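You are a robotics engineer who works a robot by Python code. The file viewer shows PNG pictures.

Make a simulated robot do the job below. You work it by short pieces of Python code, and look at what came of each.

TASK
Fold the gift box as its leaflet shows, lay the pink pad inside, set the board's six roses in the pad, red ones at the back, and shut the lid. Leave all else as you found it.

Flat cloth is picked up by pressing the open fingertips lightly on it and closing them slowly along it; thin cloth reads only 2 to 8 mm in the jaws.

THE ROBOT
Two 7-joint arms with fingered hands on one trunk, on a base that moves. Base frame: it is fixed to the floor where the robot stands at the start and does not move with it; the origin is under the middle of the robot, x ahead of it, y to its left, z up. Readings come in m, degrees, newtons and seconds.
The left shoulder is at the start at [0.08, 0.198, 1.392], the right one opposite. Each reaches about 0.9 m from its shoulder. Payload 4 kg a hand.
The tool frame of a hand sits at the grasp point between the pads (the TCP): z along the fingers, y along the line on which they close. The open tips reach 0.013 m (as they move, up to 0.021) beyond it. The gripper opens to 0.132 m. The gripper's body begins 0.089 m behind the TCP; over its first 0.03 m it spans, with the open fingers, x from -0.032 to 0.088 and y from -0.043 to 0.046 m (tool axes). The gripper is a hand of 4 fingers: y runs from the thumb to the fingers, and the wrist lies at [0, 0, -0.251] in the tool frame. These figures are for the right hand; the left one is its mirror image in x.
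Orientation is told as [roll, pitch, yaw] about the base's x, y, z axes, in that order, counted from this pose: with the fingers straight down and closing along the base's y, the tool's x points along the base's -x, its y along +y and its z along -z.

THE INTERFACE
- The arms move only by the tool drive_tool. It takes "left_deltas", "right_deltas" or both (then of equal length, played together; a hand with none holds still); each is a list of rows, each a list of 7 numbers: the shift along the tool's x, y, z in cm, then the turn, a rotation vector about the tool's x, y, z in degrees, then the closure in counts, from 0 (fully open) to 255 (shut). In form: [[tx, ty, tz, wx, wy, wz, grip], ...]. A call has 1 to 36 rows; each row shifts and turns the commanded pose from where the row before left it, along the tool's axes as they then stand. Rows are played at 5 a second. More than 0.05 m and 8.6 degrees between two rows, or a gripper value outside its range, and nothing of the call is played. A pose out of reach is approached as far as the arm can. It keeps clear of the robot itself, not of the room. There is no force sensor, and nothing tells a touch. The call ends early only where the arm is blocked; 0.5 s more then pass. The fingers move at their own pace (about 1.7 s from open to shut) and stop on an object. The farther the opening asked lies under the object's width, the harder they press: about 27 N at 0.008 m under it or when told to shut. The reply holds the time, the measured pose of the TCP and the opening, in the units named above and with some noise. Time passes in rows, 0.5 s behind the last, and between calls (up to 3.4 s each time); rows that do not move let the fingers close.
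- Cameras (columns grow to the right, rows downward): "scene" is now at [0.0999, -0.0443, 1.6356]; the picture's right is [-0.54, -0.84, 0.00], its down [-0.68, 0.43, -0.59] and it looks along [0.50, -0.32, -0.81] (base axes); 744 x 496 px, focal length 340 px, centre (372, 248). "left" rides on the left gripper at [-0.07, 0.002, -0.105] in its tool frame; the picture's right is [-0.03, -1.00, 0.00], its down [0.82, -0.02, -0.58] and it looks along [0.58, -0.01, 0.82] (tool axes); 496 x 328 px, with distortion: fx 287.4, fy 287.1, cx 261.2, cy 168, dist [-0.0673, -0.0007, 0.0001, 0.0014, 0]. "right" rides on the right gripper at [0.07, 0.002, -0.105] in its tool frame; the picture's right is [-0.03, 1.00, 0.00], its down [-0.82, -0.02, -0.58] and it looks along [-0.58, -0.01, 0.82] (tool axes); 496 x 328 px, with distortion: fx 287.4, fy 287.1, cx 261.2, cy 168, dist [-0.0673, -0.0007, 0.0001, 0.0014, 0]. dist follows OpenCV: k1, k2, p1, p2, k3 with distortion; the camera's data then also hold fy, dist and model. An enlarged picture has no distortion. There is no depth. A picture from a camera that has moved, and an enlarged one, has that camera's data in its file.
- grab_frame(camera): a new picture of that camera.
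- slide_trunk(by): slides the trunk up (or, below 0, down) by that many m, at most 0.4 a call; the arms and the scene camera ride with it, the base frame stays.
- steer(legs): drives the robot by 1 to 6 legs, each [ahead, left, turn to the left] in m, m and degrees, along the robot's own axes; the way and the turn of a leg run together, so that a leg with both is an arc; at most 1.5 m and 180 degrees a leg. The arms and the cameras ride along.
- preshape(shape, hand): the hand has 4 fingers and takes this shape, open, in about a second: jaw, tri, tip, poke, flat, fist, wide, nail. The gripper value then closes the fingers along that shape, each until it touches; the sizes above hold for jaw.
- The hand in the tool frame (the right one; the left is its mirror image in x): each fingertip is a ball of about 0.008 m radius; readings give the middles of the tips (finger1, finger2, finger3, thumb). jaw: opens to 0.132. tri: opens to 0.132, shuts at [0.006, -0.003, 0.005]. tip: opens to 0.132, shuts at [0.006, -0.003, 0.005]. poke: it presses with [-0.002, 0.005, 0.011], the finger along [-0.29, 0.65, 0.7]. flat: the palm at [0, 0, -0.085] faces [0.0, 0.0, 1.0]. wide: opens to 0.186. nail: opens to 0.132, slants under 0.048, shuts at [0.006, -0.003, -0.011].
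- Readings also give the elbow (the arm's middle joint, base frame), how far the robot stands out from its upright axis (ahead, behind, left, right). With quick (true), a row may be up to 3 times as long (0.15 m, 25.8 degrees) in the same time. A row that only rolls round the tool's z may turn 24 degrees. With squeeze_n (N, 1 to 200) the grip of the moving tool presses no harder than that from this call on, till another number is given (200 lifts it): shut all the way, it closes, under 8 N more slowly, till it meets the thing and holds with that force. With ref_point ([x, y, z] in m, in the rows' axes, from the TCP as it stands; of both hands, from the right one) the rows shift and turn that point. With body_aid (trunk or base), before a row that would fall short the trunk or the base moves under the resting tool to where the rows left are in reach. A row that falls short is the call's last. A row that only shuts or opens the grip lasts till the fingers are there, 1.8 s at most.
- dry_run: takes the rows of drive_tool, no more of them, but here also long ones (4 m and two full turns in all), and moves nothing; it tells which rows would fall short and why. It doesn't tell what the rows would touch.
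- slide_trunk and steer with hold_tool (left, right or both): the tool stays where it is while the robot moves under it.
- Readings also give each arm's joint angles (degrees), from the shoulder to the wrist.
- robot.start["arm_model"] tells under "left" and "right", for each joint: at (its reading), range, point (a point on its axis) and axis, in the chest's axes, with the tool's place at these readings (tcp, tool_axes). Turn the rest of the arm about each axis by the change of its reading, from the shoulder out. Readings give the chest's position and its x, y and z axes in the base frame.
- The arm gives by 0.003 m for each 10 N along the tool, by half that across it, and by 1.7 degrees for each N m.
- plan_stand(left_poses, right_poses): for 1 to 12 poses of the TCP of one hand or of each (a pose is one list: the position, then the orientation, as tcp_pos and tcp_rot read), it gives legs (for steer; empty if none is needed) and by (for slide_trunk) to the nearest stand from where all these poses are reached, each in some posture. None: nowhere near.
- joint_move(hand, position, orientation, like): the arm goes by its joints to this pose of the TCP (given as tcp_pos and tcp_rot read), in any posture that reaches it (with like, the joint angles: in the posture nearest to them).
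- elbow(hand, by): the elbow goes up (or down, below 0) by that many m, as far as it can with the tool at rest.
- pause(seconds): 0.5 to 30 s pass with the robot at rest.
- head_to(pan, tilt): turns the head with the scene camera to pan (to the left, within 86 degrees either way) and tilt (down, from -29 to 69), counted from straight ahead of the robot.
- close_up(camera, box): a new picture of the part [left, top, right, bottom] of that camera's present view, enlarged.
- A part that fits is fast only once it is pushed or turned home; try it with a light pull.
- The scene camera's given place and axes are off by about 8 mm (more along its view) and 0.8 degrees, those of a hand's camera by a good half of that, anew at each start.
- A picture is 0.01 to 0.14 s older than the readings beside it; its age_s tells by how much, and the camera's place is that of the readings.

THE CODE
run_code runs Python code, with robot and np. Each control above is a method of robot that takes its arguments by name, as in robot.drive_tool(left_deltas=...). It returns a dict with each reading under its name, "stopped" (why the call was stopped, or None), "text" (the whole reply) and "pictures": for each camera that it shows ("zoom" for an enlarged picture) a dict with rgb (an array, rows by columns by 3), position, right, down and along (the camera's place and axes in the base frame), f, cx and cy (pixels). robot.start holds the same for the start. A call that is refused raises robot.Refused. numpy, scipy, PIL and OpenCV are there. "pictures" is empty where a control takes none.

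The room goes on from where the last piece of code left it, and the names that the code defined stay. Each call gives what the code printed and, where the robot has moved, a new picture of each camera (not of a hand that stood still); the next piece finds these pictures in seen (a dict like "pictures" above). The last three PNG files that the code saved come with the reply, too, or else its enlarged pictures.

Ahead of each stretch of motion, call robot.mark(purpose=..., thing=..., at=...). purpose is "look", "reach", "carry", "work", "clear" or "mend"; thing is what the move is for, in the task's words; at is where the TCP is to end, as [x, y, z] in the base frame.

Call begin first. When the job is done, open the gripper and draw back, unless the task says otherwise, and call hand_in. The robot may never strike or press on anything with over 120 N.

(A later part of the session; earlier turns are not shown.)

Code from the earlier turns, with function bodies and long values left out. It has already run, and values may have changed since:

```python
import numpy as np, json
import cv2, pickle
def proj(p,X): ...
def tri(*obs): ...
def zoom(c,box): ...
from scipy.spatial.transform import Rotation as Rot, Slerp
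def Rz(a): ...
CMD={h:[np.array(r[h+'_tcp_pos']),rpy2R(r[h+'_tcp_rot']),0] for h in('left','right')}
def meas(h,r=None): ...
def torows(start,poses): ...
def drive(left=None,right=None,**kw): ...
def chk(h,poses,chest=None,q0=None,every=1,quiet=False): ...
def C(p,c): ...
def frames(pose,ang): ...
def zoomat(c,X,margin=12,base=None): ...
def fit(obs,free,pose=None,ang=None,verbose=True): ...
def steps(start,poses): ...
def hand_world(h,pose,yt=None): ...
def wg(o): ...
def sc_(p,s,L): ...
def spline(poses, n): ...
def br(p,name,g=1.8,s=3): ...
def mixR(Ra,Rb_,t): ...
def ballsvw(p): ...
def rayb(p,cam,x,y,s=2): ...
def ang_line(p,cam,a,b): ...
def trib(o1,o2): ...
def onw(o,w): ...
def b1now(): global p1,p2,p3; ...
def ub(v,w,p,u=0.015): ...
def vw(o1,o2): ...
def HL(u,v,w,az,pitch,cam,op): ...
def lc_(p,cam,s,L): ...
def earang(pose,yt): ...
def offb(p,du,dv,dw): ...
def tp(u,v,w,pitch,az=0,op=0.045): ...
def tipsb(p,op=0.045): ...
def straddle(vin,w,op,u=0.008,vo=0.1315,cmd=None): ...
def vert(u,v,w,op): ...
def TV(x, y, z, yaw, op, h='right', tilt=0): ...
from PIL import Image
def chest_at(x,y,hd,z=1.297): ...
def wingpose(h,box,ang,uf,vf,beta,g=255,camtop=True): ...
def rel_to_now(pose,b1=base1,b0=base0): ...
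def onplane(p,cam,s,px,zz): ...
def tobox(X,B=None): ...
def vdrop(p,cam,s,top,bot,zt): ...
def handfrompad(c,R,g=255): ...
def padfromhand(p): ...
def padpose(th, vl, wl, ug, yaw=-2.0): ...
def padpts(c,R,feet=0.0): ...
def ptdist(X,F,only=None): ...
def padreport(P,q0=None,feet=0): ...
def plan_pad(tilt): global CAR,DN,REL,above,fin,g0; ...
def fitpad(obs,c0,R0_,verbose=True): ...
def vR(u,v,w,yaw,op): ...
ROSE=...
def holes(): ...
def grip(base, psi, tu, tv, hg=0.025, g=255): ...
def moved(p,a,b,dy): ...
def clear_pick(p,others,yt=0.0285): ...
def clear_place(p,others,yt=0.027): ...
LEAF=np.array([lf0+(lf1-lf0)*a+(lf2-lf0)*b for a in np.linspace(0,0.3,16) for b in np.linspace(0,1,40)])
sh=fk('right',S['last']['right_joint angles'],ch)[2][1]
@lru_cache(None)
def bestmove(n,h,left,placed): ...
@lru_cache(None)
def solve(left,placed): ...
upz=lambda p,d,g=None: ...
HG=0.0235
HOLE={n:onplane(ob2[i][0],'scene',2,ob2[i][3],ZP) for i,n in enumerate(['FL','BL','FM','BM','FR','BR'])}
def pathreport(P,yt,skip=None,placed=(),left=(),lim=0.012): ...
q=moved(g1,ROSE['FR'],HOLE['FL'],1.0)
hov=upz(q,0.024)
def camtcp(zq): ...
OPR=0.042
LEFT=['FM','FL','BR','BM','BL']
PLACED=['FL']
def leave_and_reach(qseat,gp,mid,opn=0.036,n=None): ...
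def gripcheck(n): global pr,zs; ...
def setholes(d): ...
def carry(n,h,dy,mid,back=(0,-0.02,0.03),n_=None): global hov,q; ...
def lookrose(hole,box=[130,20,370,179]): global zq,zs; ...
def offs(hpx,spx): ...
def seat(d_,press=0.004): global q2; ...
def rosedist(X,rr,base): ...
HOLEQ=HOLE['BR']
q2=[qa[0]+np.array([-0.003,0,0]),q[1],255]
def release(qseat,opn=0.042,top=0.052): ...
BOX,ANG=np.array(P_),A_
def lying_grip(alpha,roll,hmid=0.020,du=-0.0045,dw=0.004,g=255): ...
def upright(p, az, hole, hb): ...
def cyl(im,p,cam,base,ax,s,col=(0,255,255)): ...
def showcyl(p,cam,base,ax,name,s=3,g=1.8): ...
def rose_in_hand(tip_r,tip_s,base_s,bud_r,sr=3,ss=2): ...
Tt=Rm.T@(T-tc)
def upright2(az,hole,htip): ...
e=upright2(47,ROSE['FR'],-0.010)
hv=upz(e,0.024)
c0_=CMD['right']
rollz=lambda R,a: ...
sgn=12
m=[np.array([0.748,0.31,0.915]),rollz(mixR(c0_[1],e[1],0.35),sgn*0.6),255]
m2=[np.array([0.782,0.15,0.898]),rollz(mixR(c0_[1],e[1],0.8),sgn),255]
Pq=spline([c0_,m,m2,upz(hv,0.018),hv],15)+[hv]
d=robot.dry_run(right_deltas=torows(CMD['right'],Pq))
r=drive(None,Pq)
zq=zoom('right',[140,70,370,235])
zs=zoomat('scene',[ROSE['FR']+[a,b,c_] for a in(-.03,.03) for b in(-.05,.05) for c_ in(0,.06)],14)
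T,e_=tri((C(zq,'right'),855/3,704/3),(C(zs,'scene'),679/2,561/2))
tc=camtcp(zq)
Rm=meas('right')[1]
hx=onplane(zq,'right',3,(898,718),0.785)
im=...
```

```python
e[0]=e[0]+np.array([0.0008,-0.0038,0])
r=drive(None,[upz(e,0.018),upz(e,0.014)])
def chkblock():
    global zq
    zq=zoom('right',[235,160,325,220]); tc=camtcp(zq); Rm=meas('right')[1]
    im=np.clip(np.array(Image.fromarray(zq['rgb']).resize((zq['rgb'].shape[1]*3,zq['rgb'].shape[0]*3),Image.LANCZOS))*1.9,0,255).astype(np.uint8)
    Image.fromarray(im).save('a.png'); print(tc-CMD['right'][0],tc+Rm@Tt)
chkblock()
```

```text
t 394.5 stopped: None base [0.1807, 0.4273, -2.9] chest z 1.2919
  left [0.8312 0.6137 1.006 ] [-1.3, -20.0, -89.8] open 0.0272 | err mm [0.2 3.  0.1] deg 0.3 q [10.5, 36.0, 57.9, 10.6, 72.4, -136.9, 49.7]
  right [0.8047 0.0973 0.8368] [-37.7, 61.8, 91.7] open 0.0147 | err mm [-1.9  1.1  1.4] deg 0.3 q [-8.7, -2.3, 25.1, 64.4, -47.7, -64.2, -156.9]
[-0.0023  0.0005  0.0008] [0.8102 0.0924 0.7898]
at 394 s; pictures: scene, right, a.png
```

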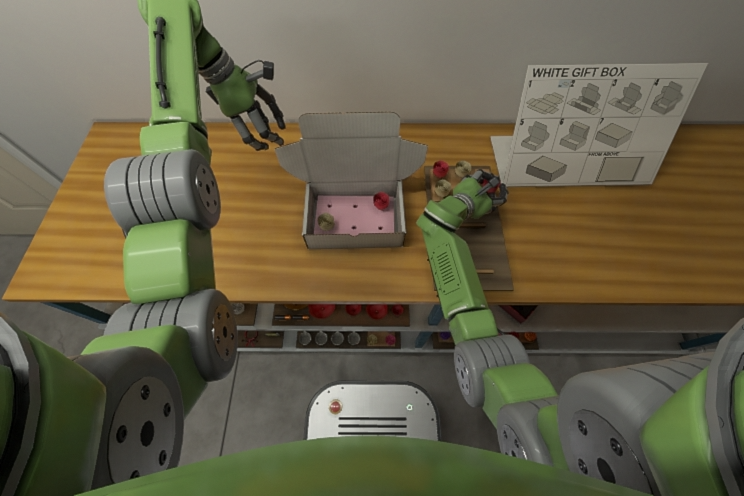

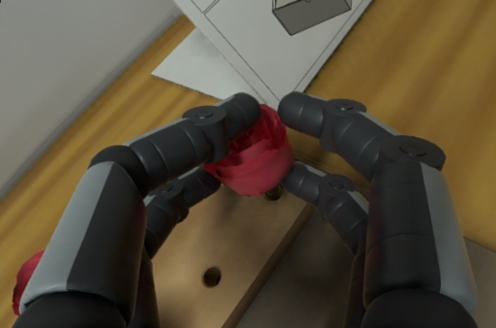

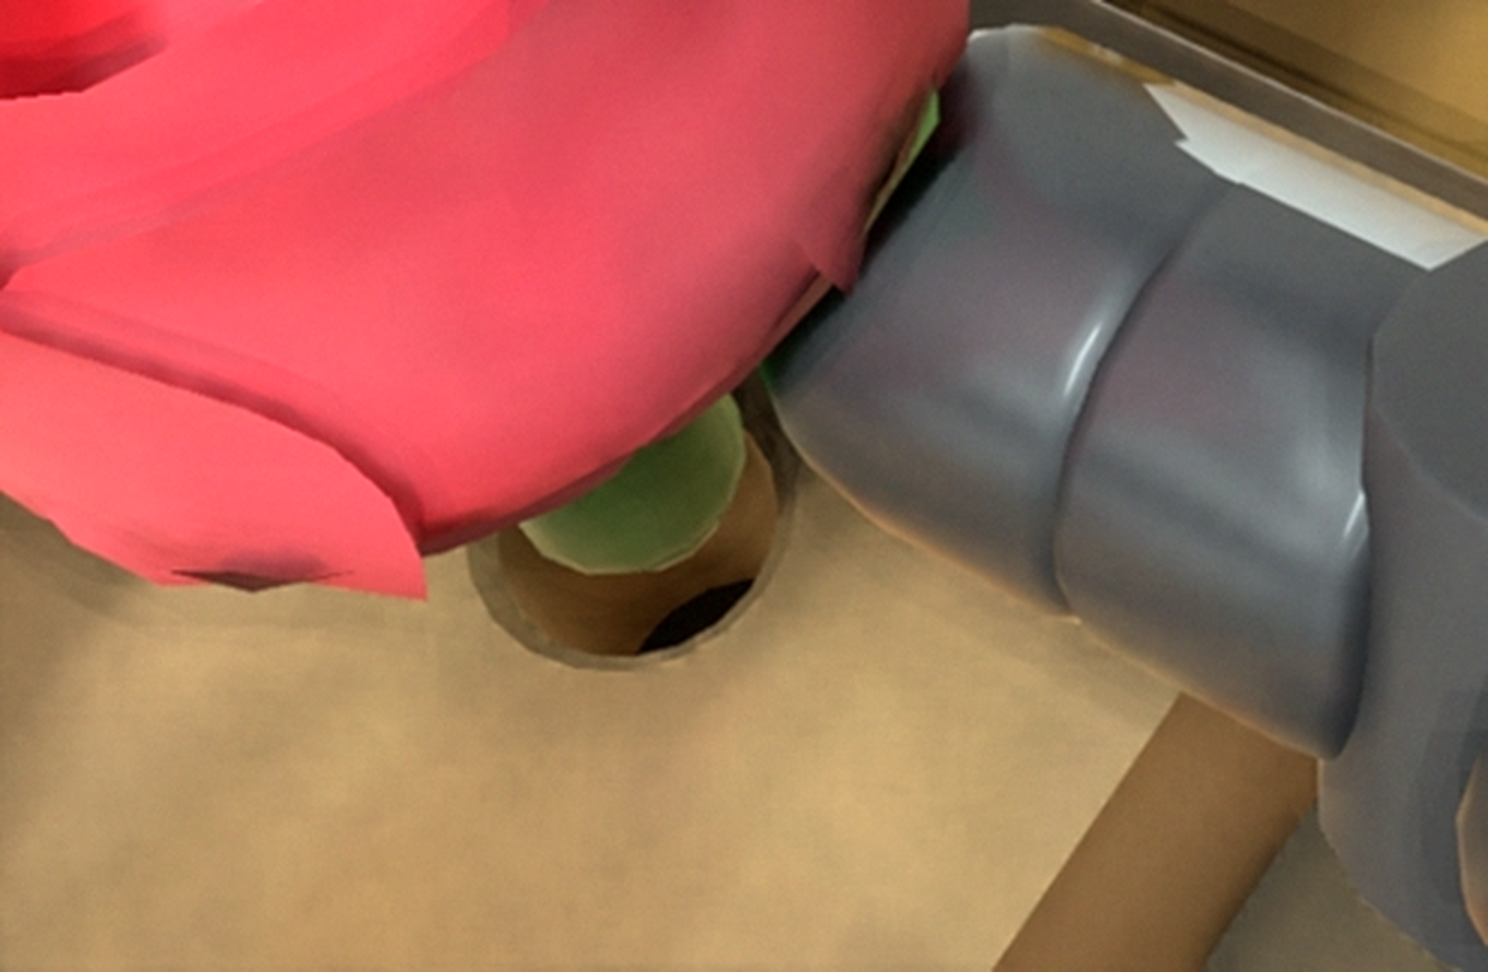

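```python
r=drive(None,[upz(e,0.009),upz(e,0.004),upz(e,-0.0005)]); print(r['right_fingertips']); chkblock()
```

```text
t 395.5 stopped: None base [0.1807, 0.4273, -2.9] chest z 1.2909
  left [0.8313 0.6137 1.0059] [-1.4, -20.0, -89.8] open 0.0272 | err mm [ 0.3  3.  -0. ] deg 0.4 q [10.5, 36.0, 57.9, 10.6, 72.4, -136.9, 49.7]
  right [0.8044 0.0963 0.8223] [-37.9, 61.8, 91.5] open 0.0134 | err mm [-2.2  0.1  1.4] deg 0.4 q [-8.7, -1.0, 23.3, 62.4, -49.8, -62.9, -154.4]
[[0.0181, 0.0192, 0.0053], [-0.0187, 0.0211, 0.0047], [-0.0175, -0.0249, 0.0058], [0.0191, -0.0042, 0.003]]
[-0.0013  0.0004  0.0006] [0.8113 0.0923 0.7751]
at 395 s; pictures: scene, right, a.png
```

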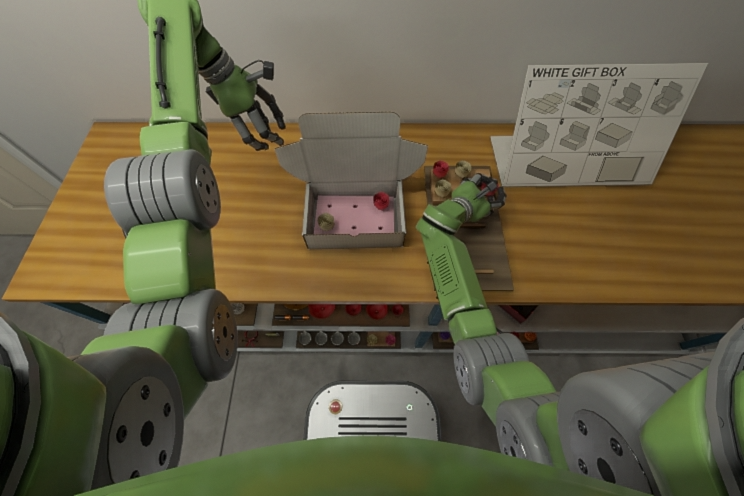

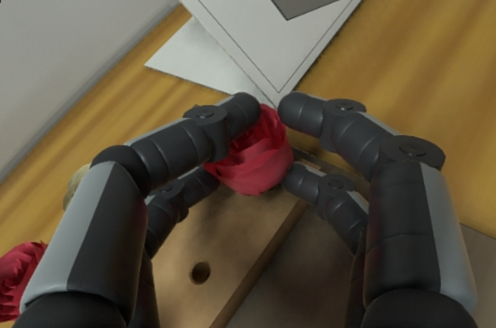

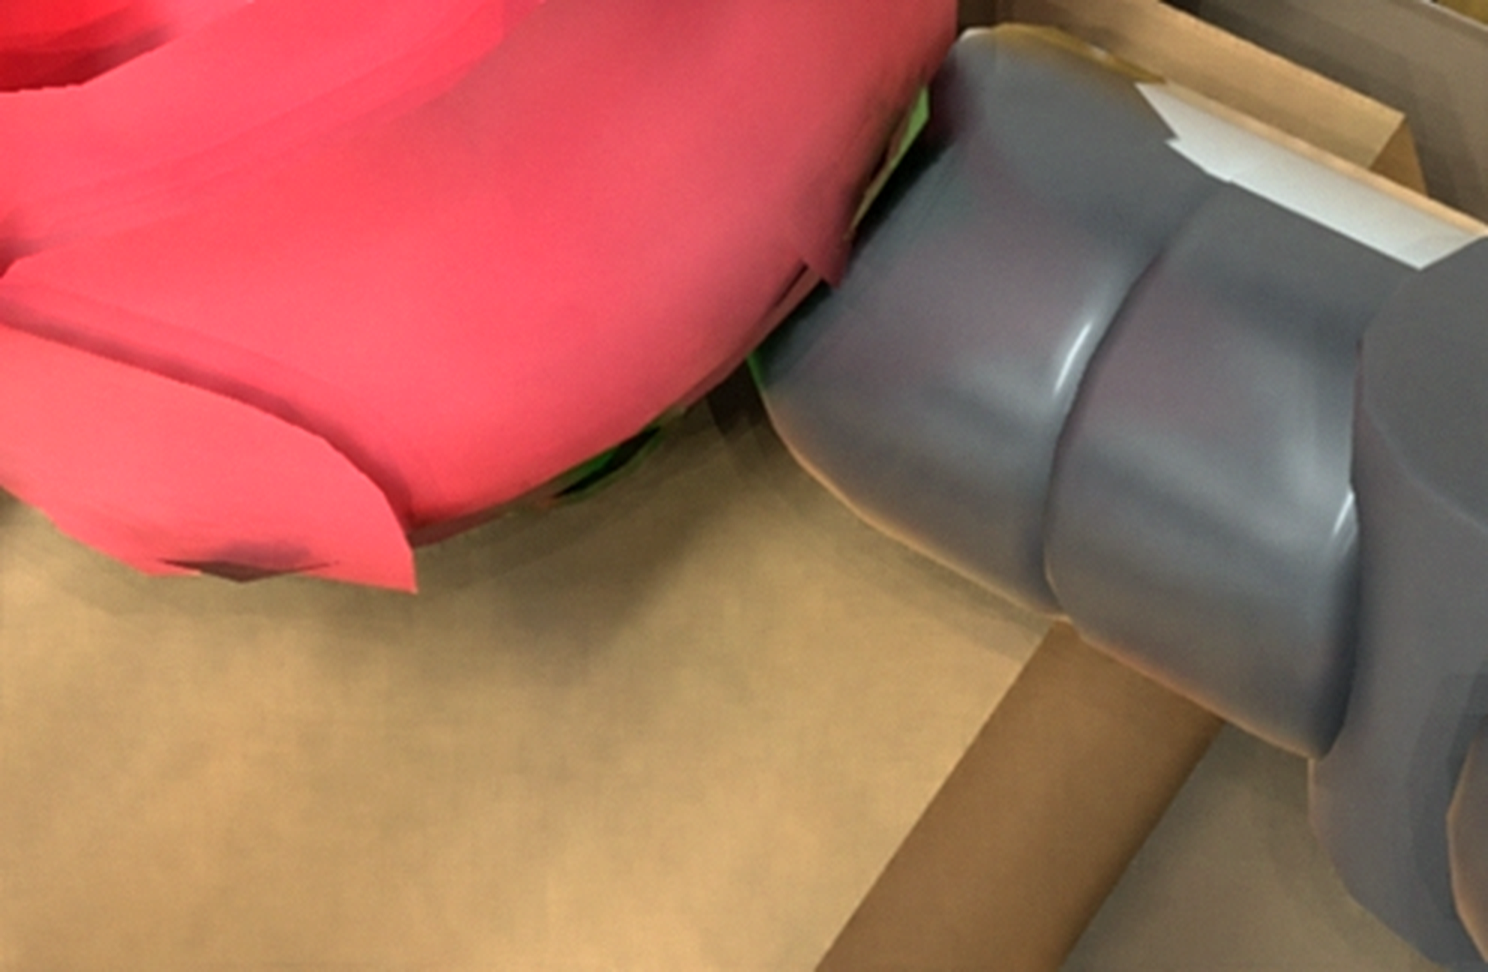

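```python
o1=upz(e,0.0008,wg(0.056)); P=[o1,o1,o1]+[upz(o1,d) for d in(0.006,0.016,0.030,0.046,0.060)]
robot.mark(purpose='mend',thing='red rose',at=[float(x) for x in P[-1][0]])
r=drive(None,P)
zs=zoom('scene',[280,150,430,260]); br(zs,'a.png',1.2,2)
zr2=zoom('scene',[420,140,544,222]); br(zr2,'b.png',1.3,2)
```

```text
t 397.6 stopped: None base [0.1807, 0.4273, -2.9] chest z 1.2909
  left [0.8312 0.6136 1.0059] [-1.3, -20.0, -89.8] open 0.0272 | err mm [ 0.2  2.9 -0. ] deg 0.3 q [10.5, 36.1, 57.8, 10.6, 72.4, -136.9, 49.6]
  right [0.8046 0.0971 0.8834] [-37.6, 61.9, 91.6] open 0.0561 | err mm [-2.   0.9  1.2] deg 0.4 q [-8.7, -5.7, 31.1, 69.7, -41.6, -68.6, -163.9]
at 398 s; pictures: scene, right, a.png, b.png
```

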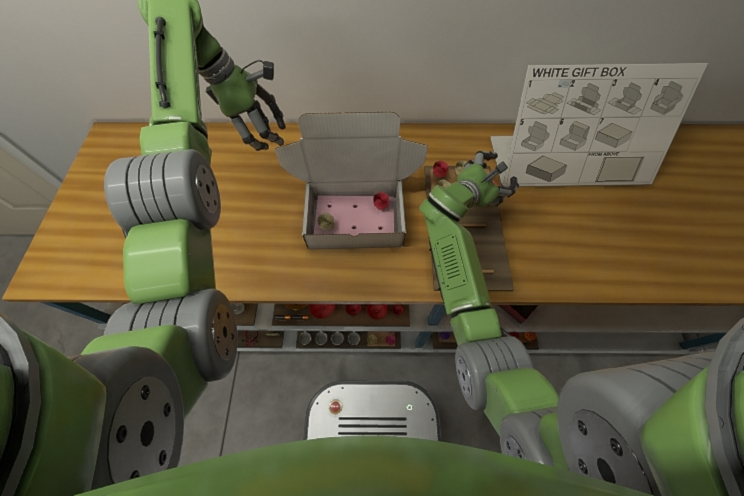

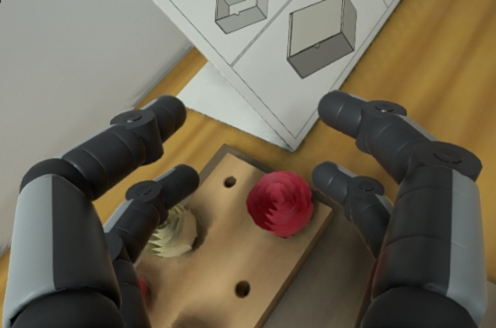

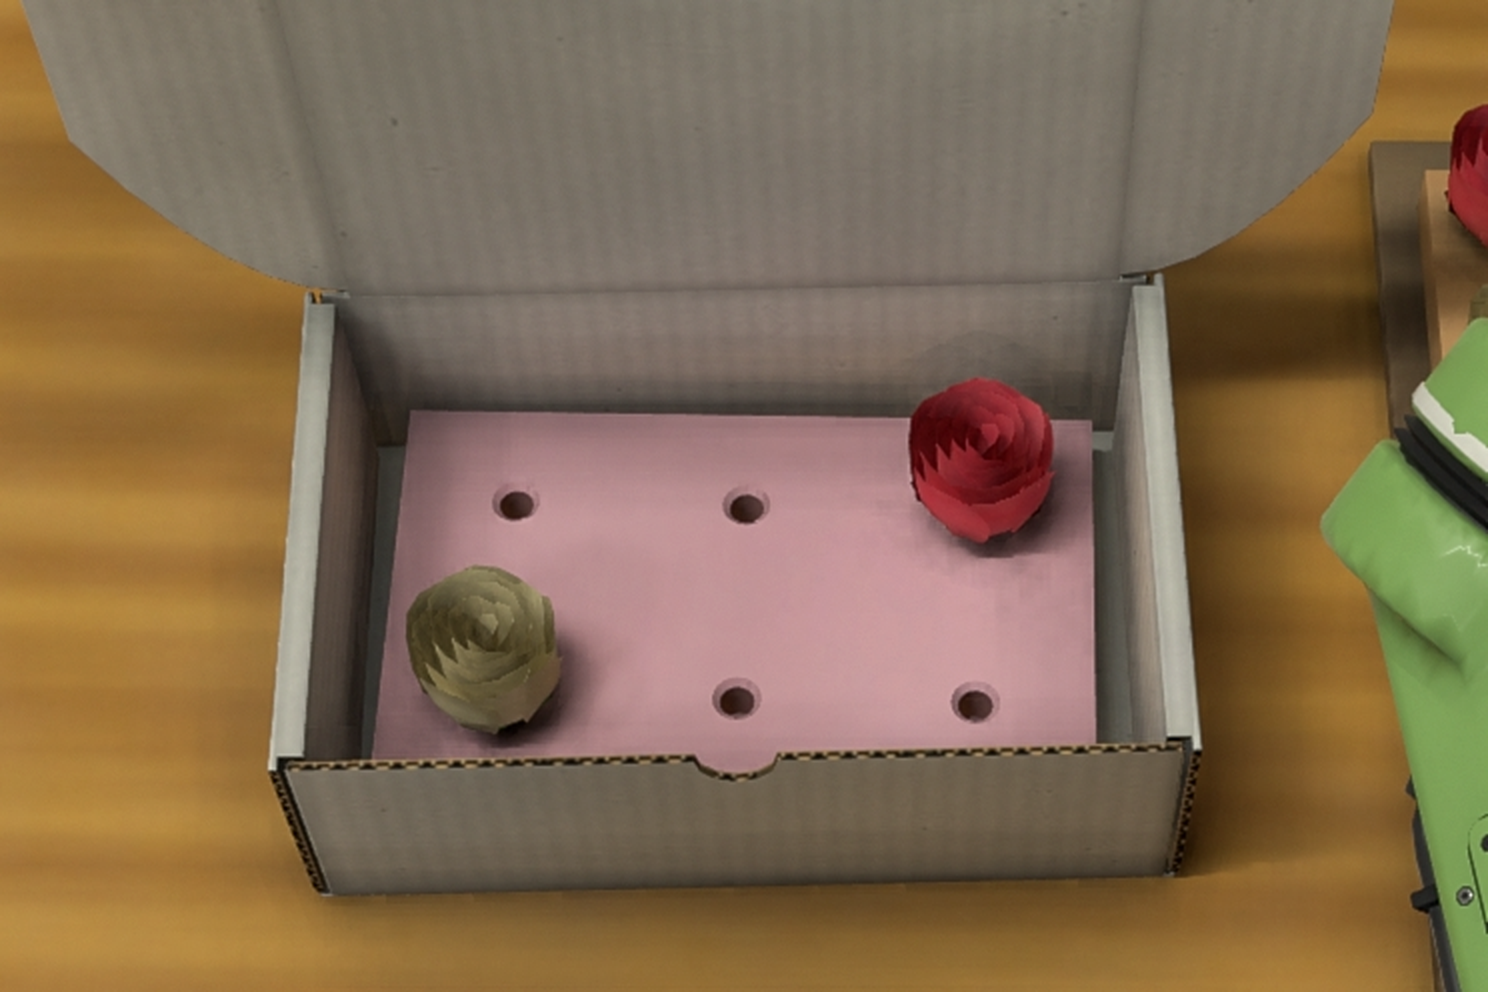

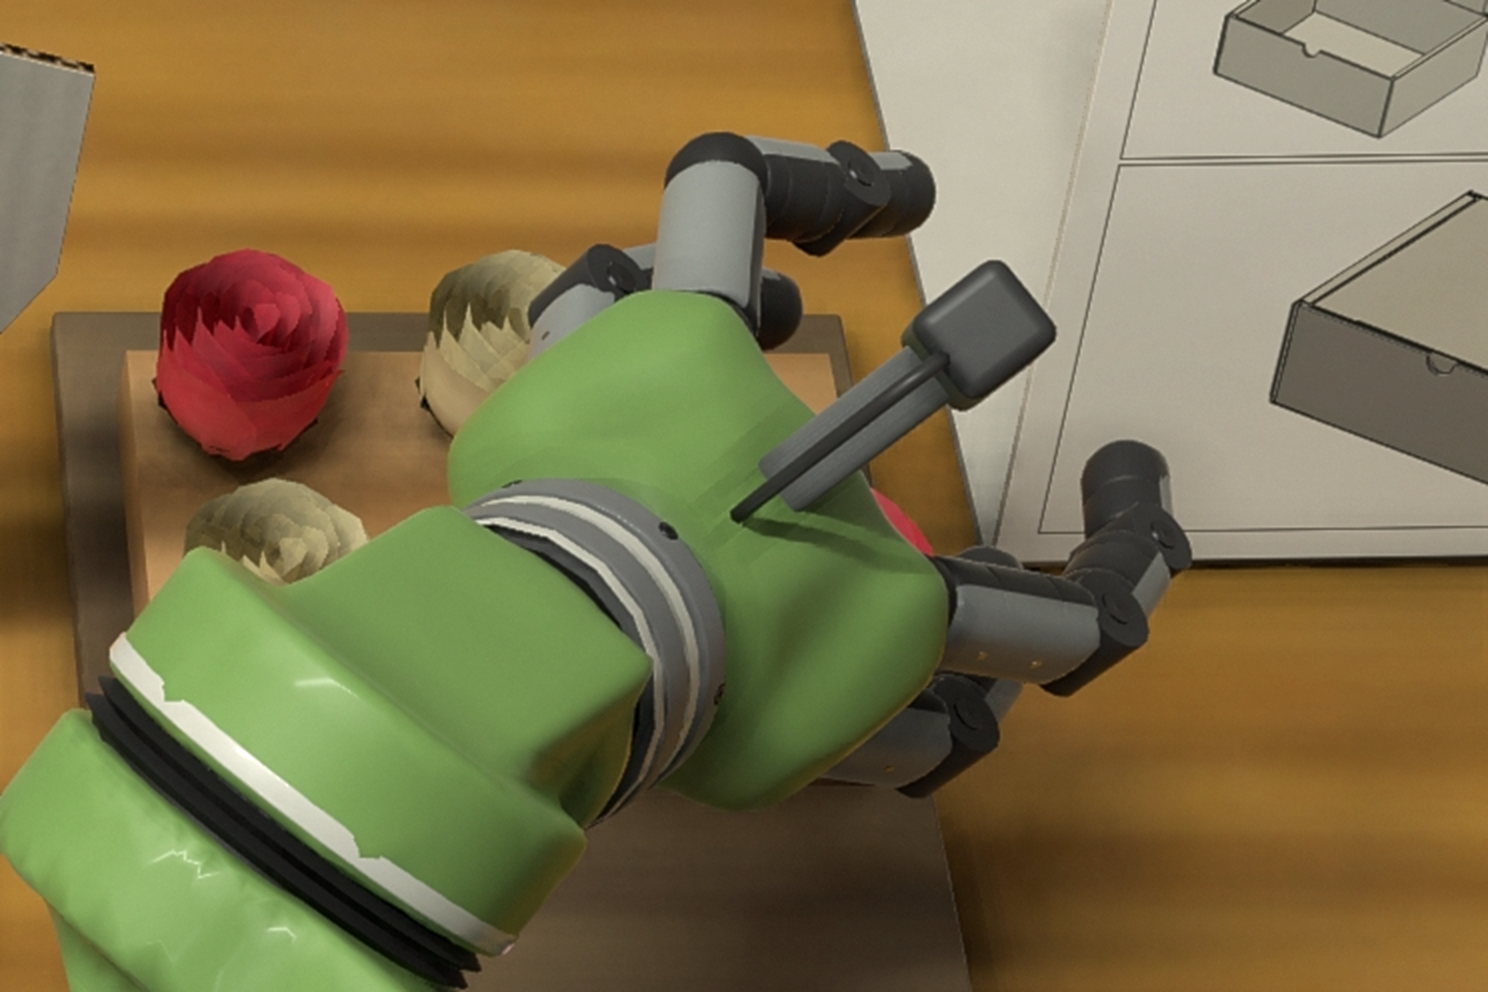

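```python
setholes({'BL':(516,502),'BM':(746,505),'FM':(737,698),'FR':(975,702)})
HOLE['BR']=HOLE['BM']+HOLE['FR']-HOLE['FM']; HOLE['FL']=HOLE['FM']+HOLE['BL']-HOLE['BM']
P_,A_=fit(sc_(zs,2,[((322,896),'base',(-0.0775,0.121)),((1180,876),'base',(-0.0775,-0.121)),((288,766),'front',(-0.149,0.1175)),((1181,746),'front',(-0.149,-0.1175)),((390,447),'base',(0.0745,0.1),(0.0745,-0.1)),((1105,431),'base',(0.0745,0.1),(0.0745,-0.1)),((324,292),'back',(0.15,0.1175)),((1146,275),'back',(0.15,-0.1175))]),['x','y','yaw','front','back'],BOX,ANG)
BOX,ANG=np.array(P_),A_; Rb_=Rz(BOX[3]); F=frames(BOX,ANG); print({k:np.round(tobox(v),4) for k,v in HOLE.items()})
LEFT=['BM','BL','FR','FL']
SEQ=[('BM','FR',(68,20,0),-68),('BL','BL',(0,20,-13),0),('FR','BM',(0,14,0),0),('FL','FM',(0,13,0),0)]
left=list(LEFT); placed=list(PLACED)
for n,h,(psi,tu,tv),dy in SEQ:
    left.remove(n); p=grip(ROSE[n],psi-2.9,tu,tv,HG); qq=moved(p,ROSE[n],HOLE[h],dy+1.5)
    X,rr,_=hand_world('right',p,0.029)
    print(n,h,'pick %.4f'%clear_pick(p,left,0.029),'leaf %.3f'%(np.linalg.norm(X[:,None]-LEAF[None],axis=2)-rr[:,None]).min(),'reach %.3f %.3f'%tuple(np.linalg.norm(x[0]-0.251*x[1][:,2]-sh) for x in(p,qq)),'place',clear_place(qq,placed,0.029),clear_place(qq,[],0.029)); placed.append(h)
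n,h,(psi,tu,tv),dy=SEQ[0]; gp=grip(ROSE[n],psi-2.9,tu,tv,HG,wg(OPR)); gp[0]=gp[0]+np.array([0.001,-0.001,0])
c0_=CMD['right']; pre=upz(gp,0.045)
m=[np.array([0.835,0.125,0.895]),rollz(mixR(c0_[1],gp[1],0.55),8),wg(0.048)]
P=spline([c0_,m,pre],None)+[upz(gp,d) for d in(0.030,0.016,0.006,0.001,0)]+[[gp[0],gp[1],255]]
steps(c0_,P); pathreport(P[:-1],None,left=[x for x in LEFT if x!=n],lim=0.02)
print([round((np.linalg.norm(hand_world('right',p,0.033)[0][:,None]-LEAF[None],axis=2)-hand_world('right',p,0.033)[1][:,None]).min(),3) for p in P])
d=robot.dry_run(right_deltas=torows(CMD['right'],P)); print(d['text'][:100])
```

```text
BL [ 2.7 -0.   0. ] BM [2.  0.5 0. ] FM [2.2 0.7 0. ] FR [1.2 1.  0. ] 
{'x': np.float64(755.3), 'y': np.float64(448.2), 'yaw': np.float64(-1.1), 'front': np.float64(89.3), 'back': np.float64(89.5)} res mm [-0.  -0.5 -0.9 -0.7 -0.1 -0.   1.2  0.1 -0.5 -0.6 -0.6 -0.2  0.8 -0. ]
{'FL': array([-0.0254,  0.0701,  0.0191]), 'BL': array([0.0403, 0.0673, 0.0191]), 'FM': array([-0.0282,  0.0025,  0.0191]), 'BM': array([ 0.0375, -0.0003,  0.0191]), 'FR': array([-0.0313, -0.0652,  0.0191]), 'BR': array([ 0.0344, -0.0679,  0.0191])}
BM FR pick 0.0094 leaf 0.077 reach 0.599 0.554 place (np.float64(0.008122218158819399), 'inR') (np.float64(0.008122218158819399), 'inR')
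BL BL pick 0.0209 leaf 0.116 reach 0.605 0.574 place (np.float64(0.002739165318778946), 'inL') (np.float64(0.002739165318778946), 'inL')
FR BM pick 0.0300 leaf 0.050 reach 0.568 0.578 place (0.00567777073654498, 'roseBL') (np.float64(0.011667406753431322), 'back')
FL FM pick 0.0165 leaf 0.147 reach 0.561 0.530 place (0.005614336334107649, 'roseFL') (np.float64(0.011160657513048603), 'front')
max step cm 1.8 deg 6.7
0 [0.808 0.099 0.887] [  -8   -4   33   69  -34  -73 -163] e0.0 g-0.01 {} rose 0.026 hh 0.29
1 [0.81  0.102 0.89 ] [  -8   -3   35   69  -28  -78 -160] e0.0 g-0.01 {} rose 0.028 hh 0.29
2 [0.813 0.106 0.892] [  -7   -1   36   68  -21  -82 -157] e0.0 g-0.00 {} rose 0.030 hh 0.29
3 [0.817 0.11  0.894] [  -6    1   37   66  -15  -86 -153] e0.0 g0.00 {} rose 0.032 hh 0.28
4 [0.822 0.114 0.895] [  -5    3   38   64   -9  -90 -150] e0.0 g0.00 {} rose 0.034 hh 0.28
5 [0.827 0.119 0.895] [  -4    5   39   62   -3  -93 -146] e0.0 g0.01 {} rose 0.037 hh 0.28
6 [0.833 0.123 0.895] [  -3    7   40   60    2  -95 -142] e0.0 g0.01 {} rose 0.042 hh 0.29
7 [0.839 0.128 0.894] [  -2   10   40   58    9  -98 -139] e0.0 g0.00 {} rose 0.047 hh 0.29
8 [0.847 0.133 0.889] [   0   13   40   54   15  -99 -137] e0.0 g-0.00 {} rose 0.041 hh 0.31
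9 [0.857 0.139 0.88 ] [   2   17   38   50   21  -98 -136] e0.0 g-0.01 {} rose 0.036 hh 0.32
10 [0.867 0.145 0.87 ] [   4   22   36   45   26  -97 -135] e0.0 g-0.02 {} rose 0.034 hh 0.34
11 [0.879 0.151 0.858] [   5   27   32   40   31  -94 -135] e0.0 g-0.04 {} rose 0.021 hh 0.35
12 [0.879 0.151 0.843] [   5   28   29   39   30  -91 -136] e0.0 g-0.04 {} rose 0.011 hh 0.35
13 [0.879 0.151 0.829] [   5   28   27   38   29  -88 -138] e0.0 g-0.05 {} rose 0.010 hh 0.36
14 [0.879 0.151 0.819] [   5   29   26   38   28  -86 -139] e0.0 g-0.05 {} rose 0.010 hh 0.36
15 [0.879 0.151 0.814] [   5   29   25   37   28  -85 -139] e0.0 g-0.05 {} rose 0.010 hh 0.36
16 [0.879 0.151 0.813] [   5   29   25   37   28  -85 -139] e0.0 g-0.05 {} rose 0.010 hh 0.36
[np.float64(0.107), np.float64(0.107), np.float64(0.105), np.float64(0.103), np.float64(0.101), np.float64(0.098), np.float64(0.095), np.float64(0.092), np.float64(0.088), np.float64(0.083), np.float64(0.081), np.float64(0.08), np.float64(0.078), np.float64(0.077), np.float64(0.076), np.float64(0.075), np.float64(0.075), np.float64(0.075)]
every row is in reach
right fingertips at the last pose, as now bent (base frame): [[0.841, 0.151, 0
at 398 s; pictures: scene
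```

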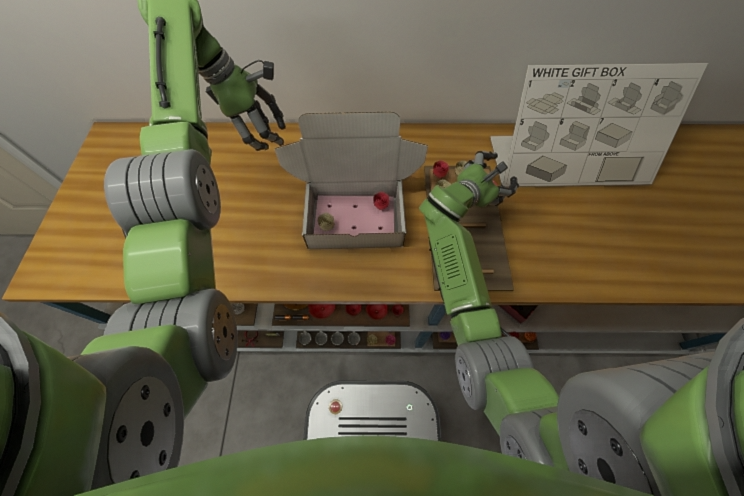

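```python
robot.mark(purpose='reach',thing='cream rose',at=[float(x) for x in gp[0]])
r=drive(None,P); gripcheck(n)
```

```text
t 403.0 stopped: None base [0.1807, 0.4273, -2.9] chest z 1.2902
  left [0.8311 0.6111 1.0064] [-1.3, -20.0, -89.8] open 0.0272 | err mm [0.1 0.4 0.5] deg 0.3 q [10.6, 35.8, 58.1, 10.5, 72.4, -137.0, 49.7]
  right [0.8759 0.1523 0.8138] [-18.3, -8.2, 66.3] open 0.0224 | err mm [-3.   0.8  1.1] deg 0.2 q [5.1, 27.0, 27.5, 38.2, 27.7, -86.2, -138.0]
[[0.0184, 0.0185, 0.0035], [-0.0186, 0.0182, 0.0049], [-0.0176, -0.0201, 0.0054], [0.0198, -0.015, 0.0036]]
[[-0.0254 -0.009   0.0171]
 [-0.01    0.0244  0.0212]
 [ 0.0224  0.0073  0.0325]
 [ 0.0026 -0.0244  0.0273]] [0.027  0.0263 0.0236 0.0246]
[-0.0026  0.0009  0.    ]
at 403 s; pictures: scene, right, b.png, a.png
```

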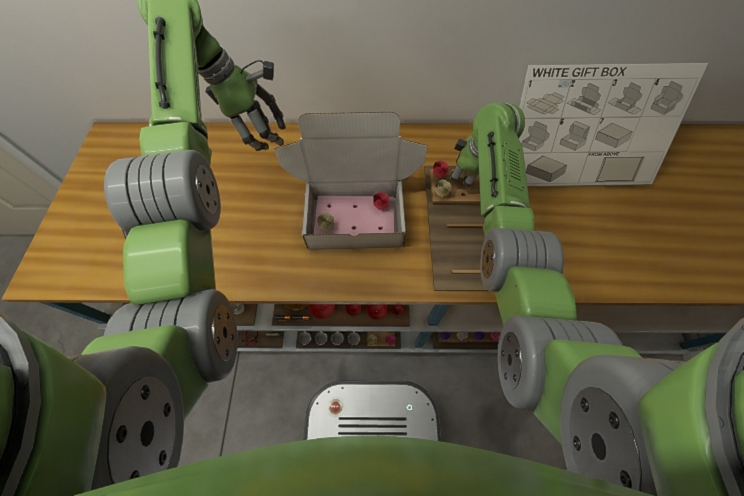

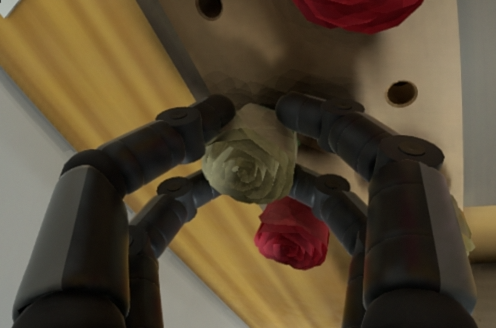

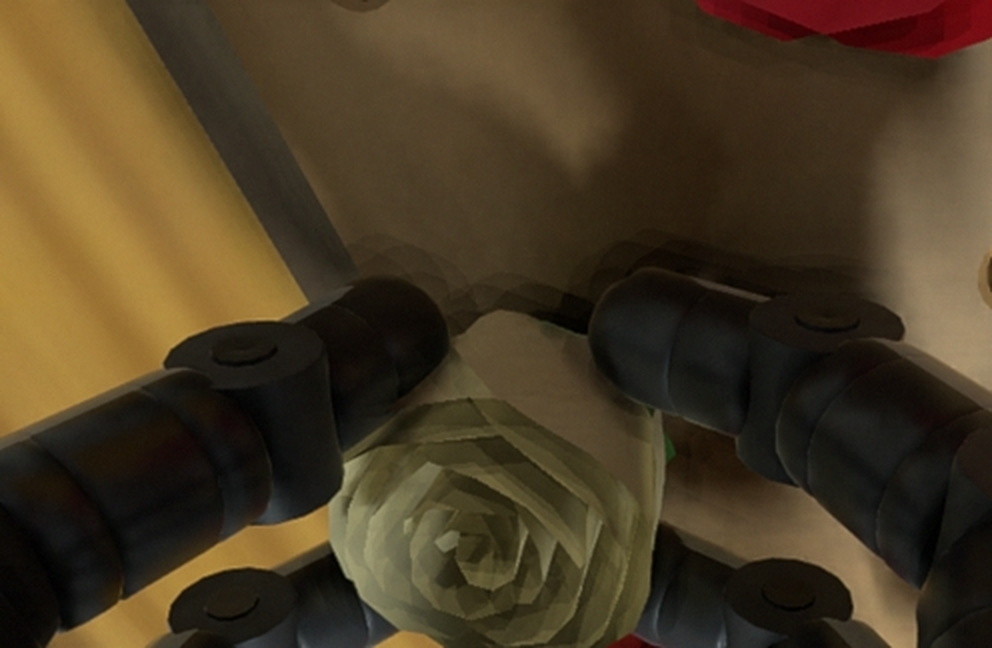

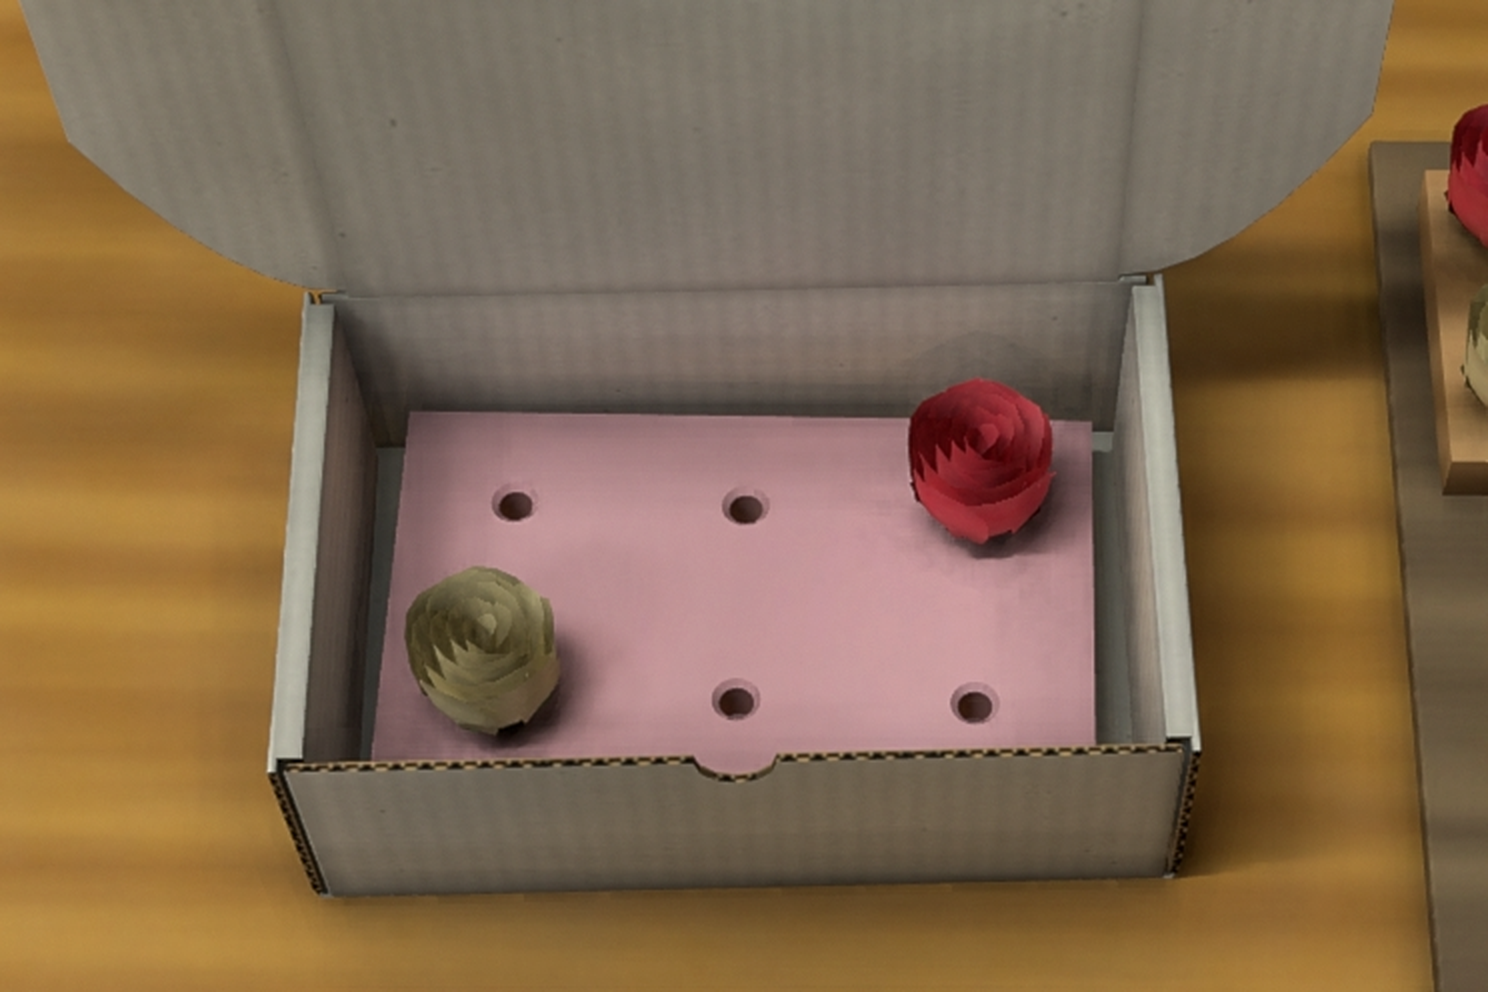

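```python
def carry(n,h,dy,mid,back=(0,-0.02,0.03),n_=None,err=np.zeros(3)):
    global q,hov,HOLEQ
    g1=[gp[0],gp[1],255]; q=moved([gp[0]+err,gp[1],255],ROSE[n],HOLE[h],dy); hov=upz(q,0.034); HOLEQ=HOLE[h]
    l1=upz(g1,0.03); ks=[[np.array(m[:3]),mixR(g1[1],q[1],m[3]),255] for m in mid]; k3=[hov[0]+np.array(back),q[1],255]
    return [upz(g1,0.005),upz(g1,0.015),l1]+spline([l1,upz(g1,0.06)]+ks+[k3,hov],n_)+[upz(q,0.026),upz(q,0.021),upz(q,0.020)]
LEFT.remove('BM')
P=carry('BM','FR',-66.5,[(0.81,0.17,0.897,0.2),(0.745,0.25,0.900,0.6)],(0.0,-0.012,0.04),err=np.array([-0.002,0.0006,0]))
steps(CMD['right'],P); pathreport(P,0.0195,placed=PLACED,left=LEFT,lim=0.02)
d=robot.dry_run(right_deltas=torows(CMD['right'],P)); print(d['text'][:100])
```

```text
max step cm 3.9 deg 6.7
0 [0.879 0.151 0.818] [   5   29   27   37   28  -86 -138] e0.0 g-0.04 {} rose 0.010 hh 0.36
1 [0.879 0.151 0.828] [   5   28   28   37   29  -88 -138] e0.0 g-0.04 {} rose 0.010 hh 0.36
2 [0.879 0.151 0.843] [   5   28   30   38   30  -91 -136] e0.0 g-0.04 {} rose 0.013 hh 0.35
3 [0.878 0.152 0.876] [   5   26   35   40   32  -97 -132] e0.0 g-0.04 {} rose 0.039 hh 0.35
4 [0.845 0.159 0.891] [   4   16   44   47   33 -105 -121] e0.0 g-0.02 {} rose 0.054 hh 0.34
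5 [0.809 0.171 0.897] [   2    5   52   53   33 -110 -111] e0.0 g-0.00 {} rose 0.057 hh 0.32
6 [0.787 0.186 0.898] [  -1    0   55   56   31 -113 -100] e0.0 g-0.00 {} rose 0.059 hh 0.31
7 [0.769 0.206 0.899] [  -5   -4   58   58   29 -116  -89] e0.0 g-0.01 {} rose 0.064 hh 0.28
8 [0.755 0.228 0.9  ] [  -9   -7   61   58   27 -119  -78] e0.0 g-0.02 {} rose 0.074 hh 0.26
9 [0.744 0.253 0.9  ] [ -14   -7   63   56   26 -122  -66] e0.0 g-0.03 {} rose 0.080 hh 0.23
10 [0.735 0.285 0.899] [ -19   -6   64   53   26 -125  -53] e0.0 g-0.03 {} rose 0.086 hh 0.20
11 [0.728 0.322 0.895] [ -24   -3   64   47   26 -128  -40] e0.0 g-0.02 {} rose 0.069 hh 0.16
12 [0.723 0.356 0.889] [ -28    1   63   41   26 -129  -27] e0.0 g0.01 {} rose 0.060 hh 0.13
13 [0.721 0.376 0.88 ] [ -30    6   60   36   26 -129  -19] e0.0 g0.05 {} rose 0.052 hh 0.11
14 [0.721 0.386 0.843] [ -31    8   54   35   22 -122  -21] e0.0 g0.07 {'front': 16} rose 0.028 hh 0.11
15 [0.721 0.386 0.835] [ -31    8   53   35   21 -121  -21] e0.0 g0.07 {'front': 13} rose 0.026 hh 0.11
16 [0.721 0.386 0.83 ] [ -31    8   52   35   21 -120  -22] e0.0 g0.08 {'front': 13, 'inR': 20} rose 0.025 hh 0.11
17 [0.721 0.386 0.829] [ -31    8   52   35   21 -120  -22] e0.0 g0.08 {'front': 13, 'inR': 20} rose 0.025 hh 0.11
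every row is in reach
right fingertips at the last pose, as now bent (base frame): [[0.704, 0.403, 0
at 403 s; pictures: scene
```

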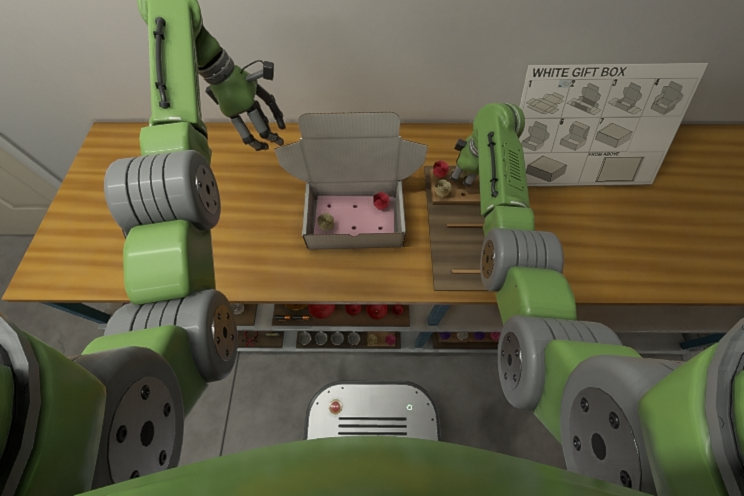

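```python
robot.mark(purpose='carry',thing='cream rose',at=[float(x) for x in q[0]])
r=drive(None,P); lookrose(HOLEQ,[150,20,390,179])
```

```text
t 407.8 stopped: None base [0.1807, 0.4273, -2.9] chest z 1.2916
  left [0.8306 0.6128 1.0052] [-1.4, -20.1, -89.8] open 0.0272 | err mm [-0.4  2.1 -0.7] deg 0.4 q [10.5, 36.0, 57.9, 10.6, 72.4, -136.9, 49.7]
  right [0.7203 0.388  0.8282] [-18.5, -8.5, -0.3] open 0.0221 | err mm [-1.   2.1 -0.5] deg 0.4 q [-31.9, 7.4, 53.7, 33.8, 19.9, -118.8, -21.0]
[758. 546.]
[752. 571.]
tcp-cmd [-1.7  1.5 -1.5]
at 408 s; pictures: scene, right, b.png, a.png
```

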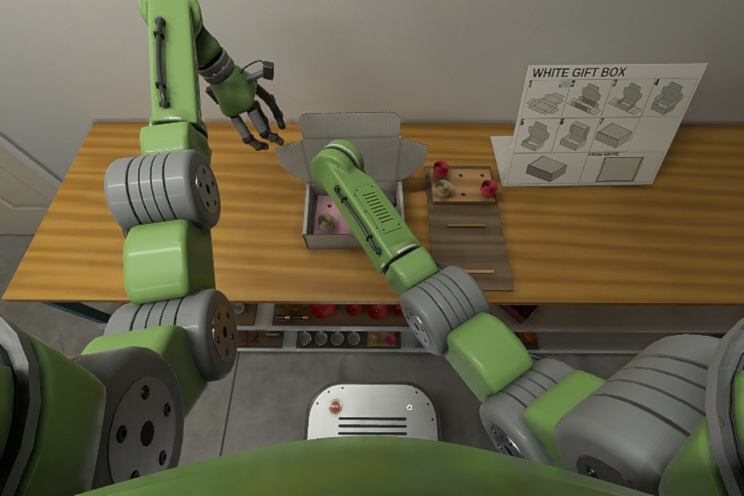

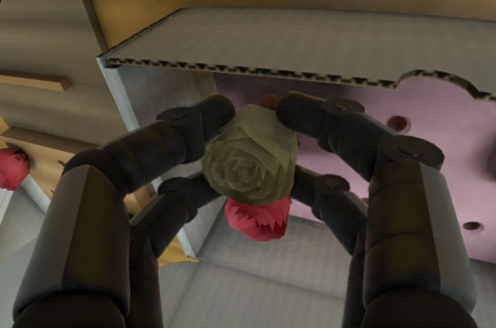

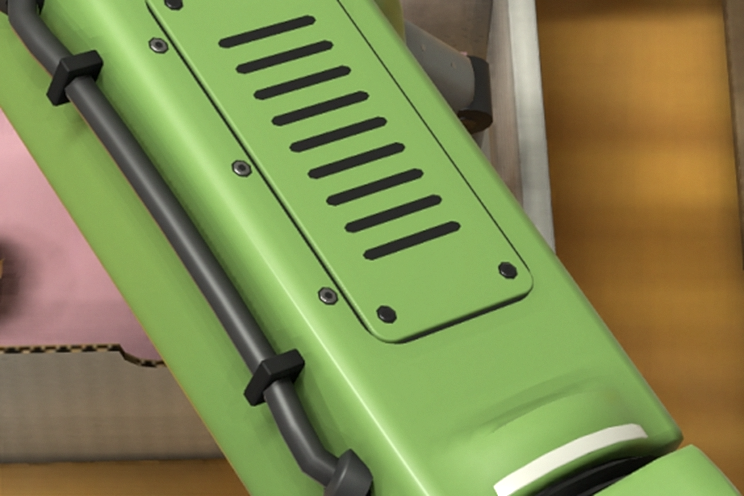

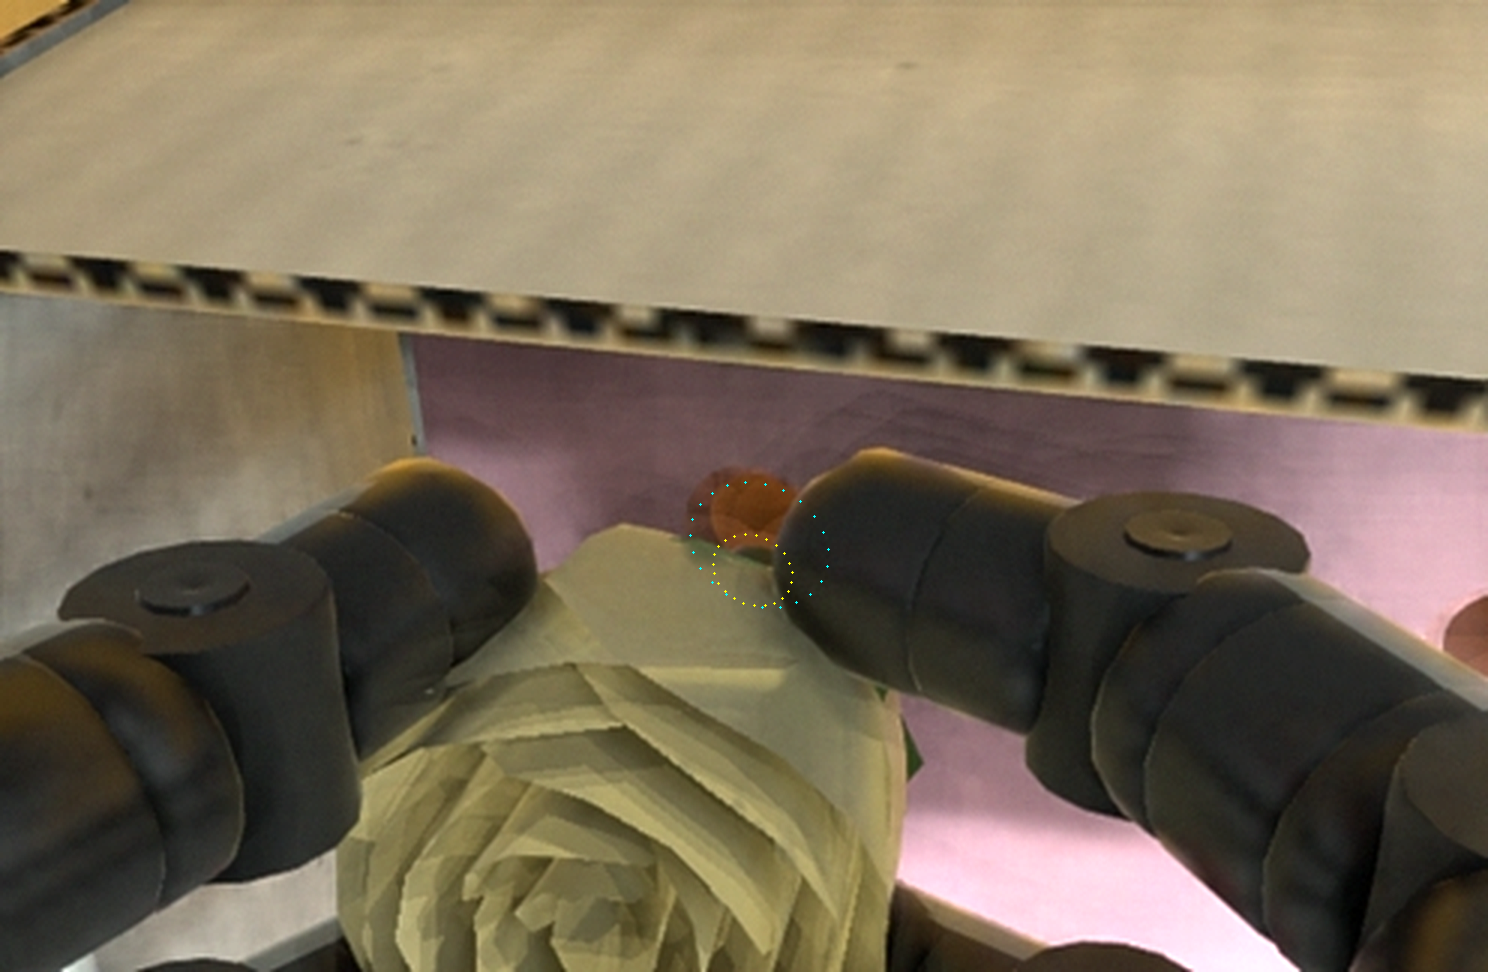

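```python
d_=offs((755,531),(754,581))
def seat(d_,press=0.004):
    global q2
    q2=[q[0]-np.r_[d_[:2],0],q[1],255]
    return [upz(q2,d) for d in(0.016,0.011,0.006,0.001,-press)]
r=drive(None,seat(d_*0.8,0.0035)); print(r['right_fingertips']); lookrose(HOLEQ,[150,20,390,179])
```

```text
stem-hole mm [1.  1.8 6.8]
t 409.3 stopped: None base [0.1807, 0.4273, -2.9] chest z 1.2911
  left [0.8301 0.6127 1.0054] [-1.4, -20.1, -89.8] open 0.0272 | err mm [-0.9  2.  -0.5] deg 0.4 q [10.5, 36.0, 57.8, 10.6, 72.4, -136.9, 49.6]
  right [0.7206 0.3858 0.8068] [-18.5, -8.6, -0.4] open 0.0221 | err mm [0.1 1.4 1.6] deg 0.5 q [-31.6, 8.6, 50.2, 33.3, 17.5, -114.5, -22.6]
[[0.0178, 0.0167, 0.0041], [-0.0177, 0.0169, 0.0043], [-0.0183, -0.0187, 0.0036], [0.0198, -0.015, 0.0036]]
[720. 656.]
[748. 566.]
tcp-cmd [ 1.2 -0.3  0.7]
at 409 s; pictures: scene, right, b.png, a.png
```

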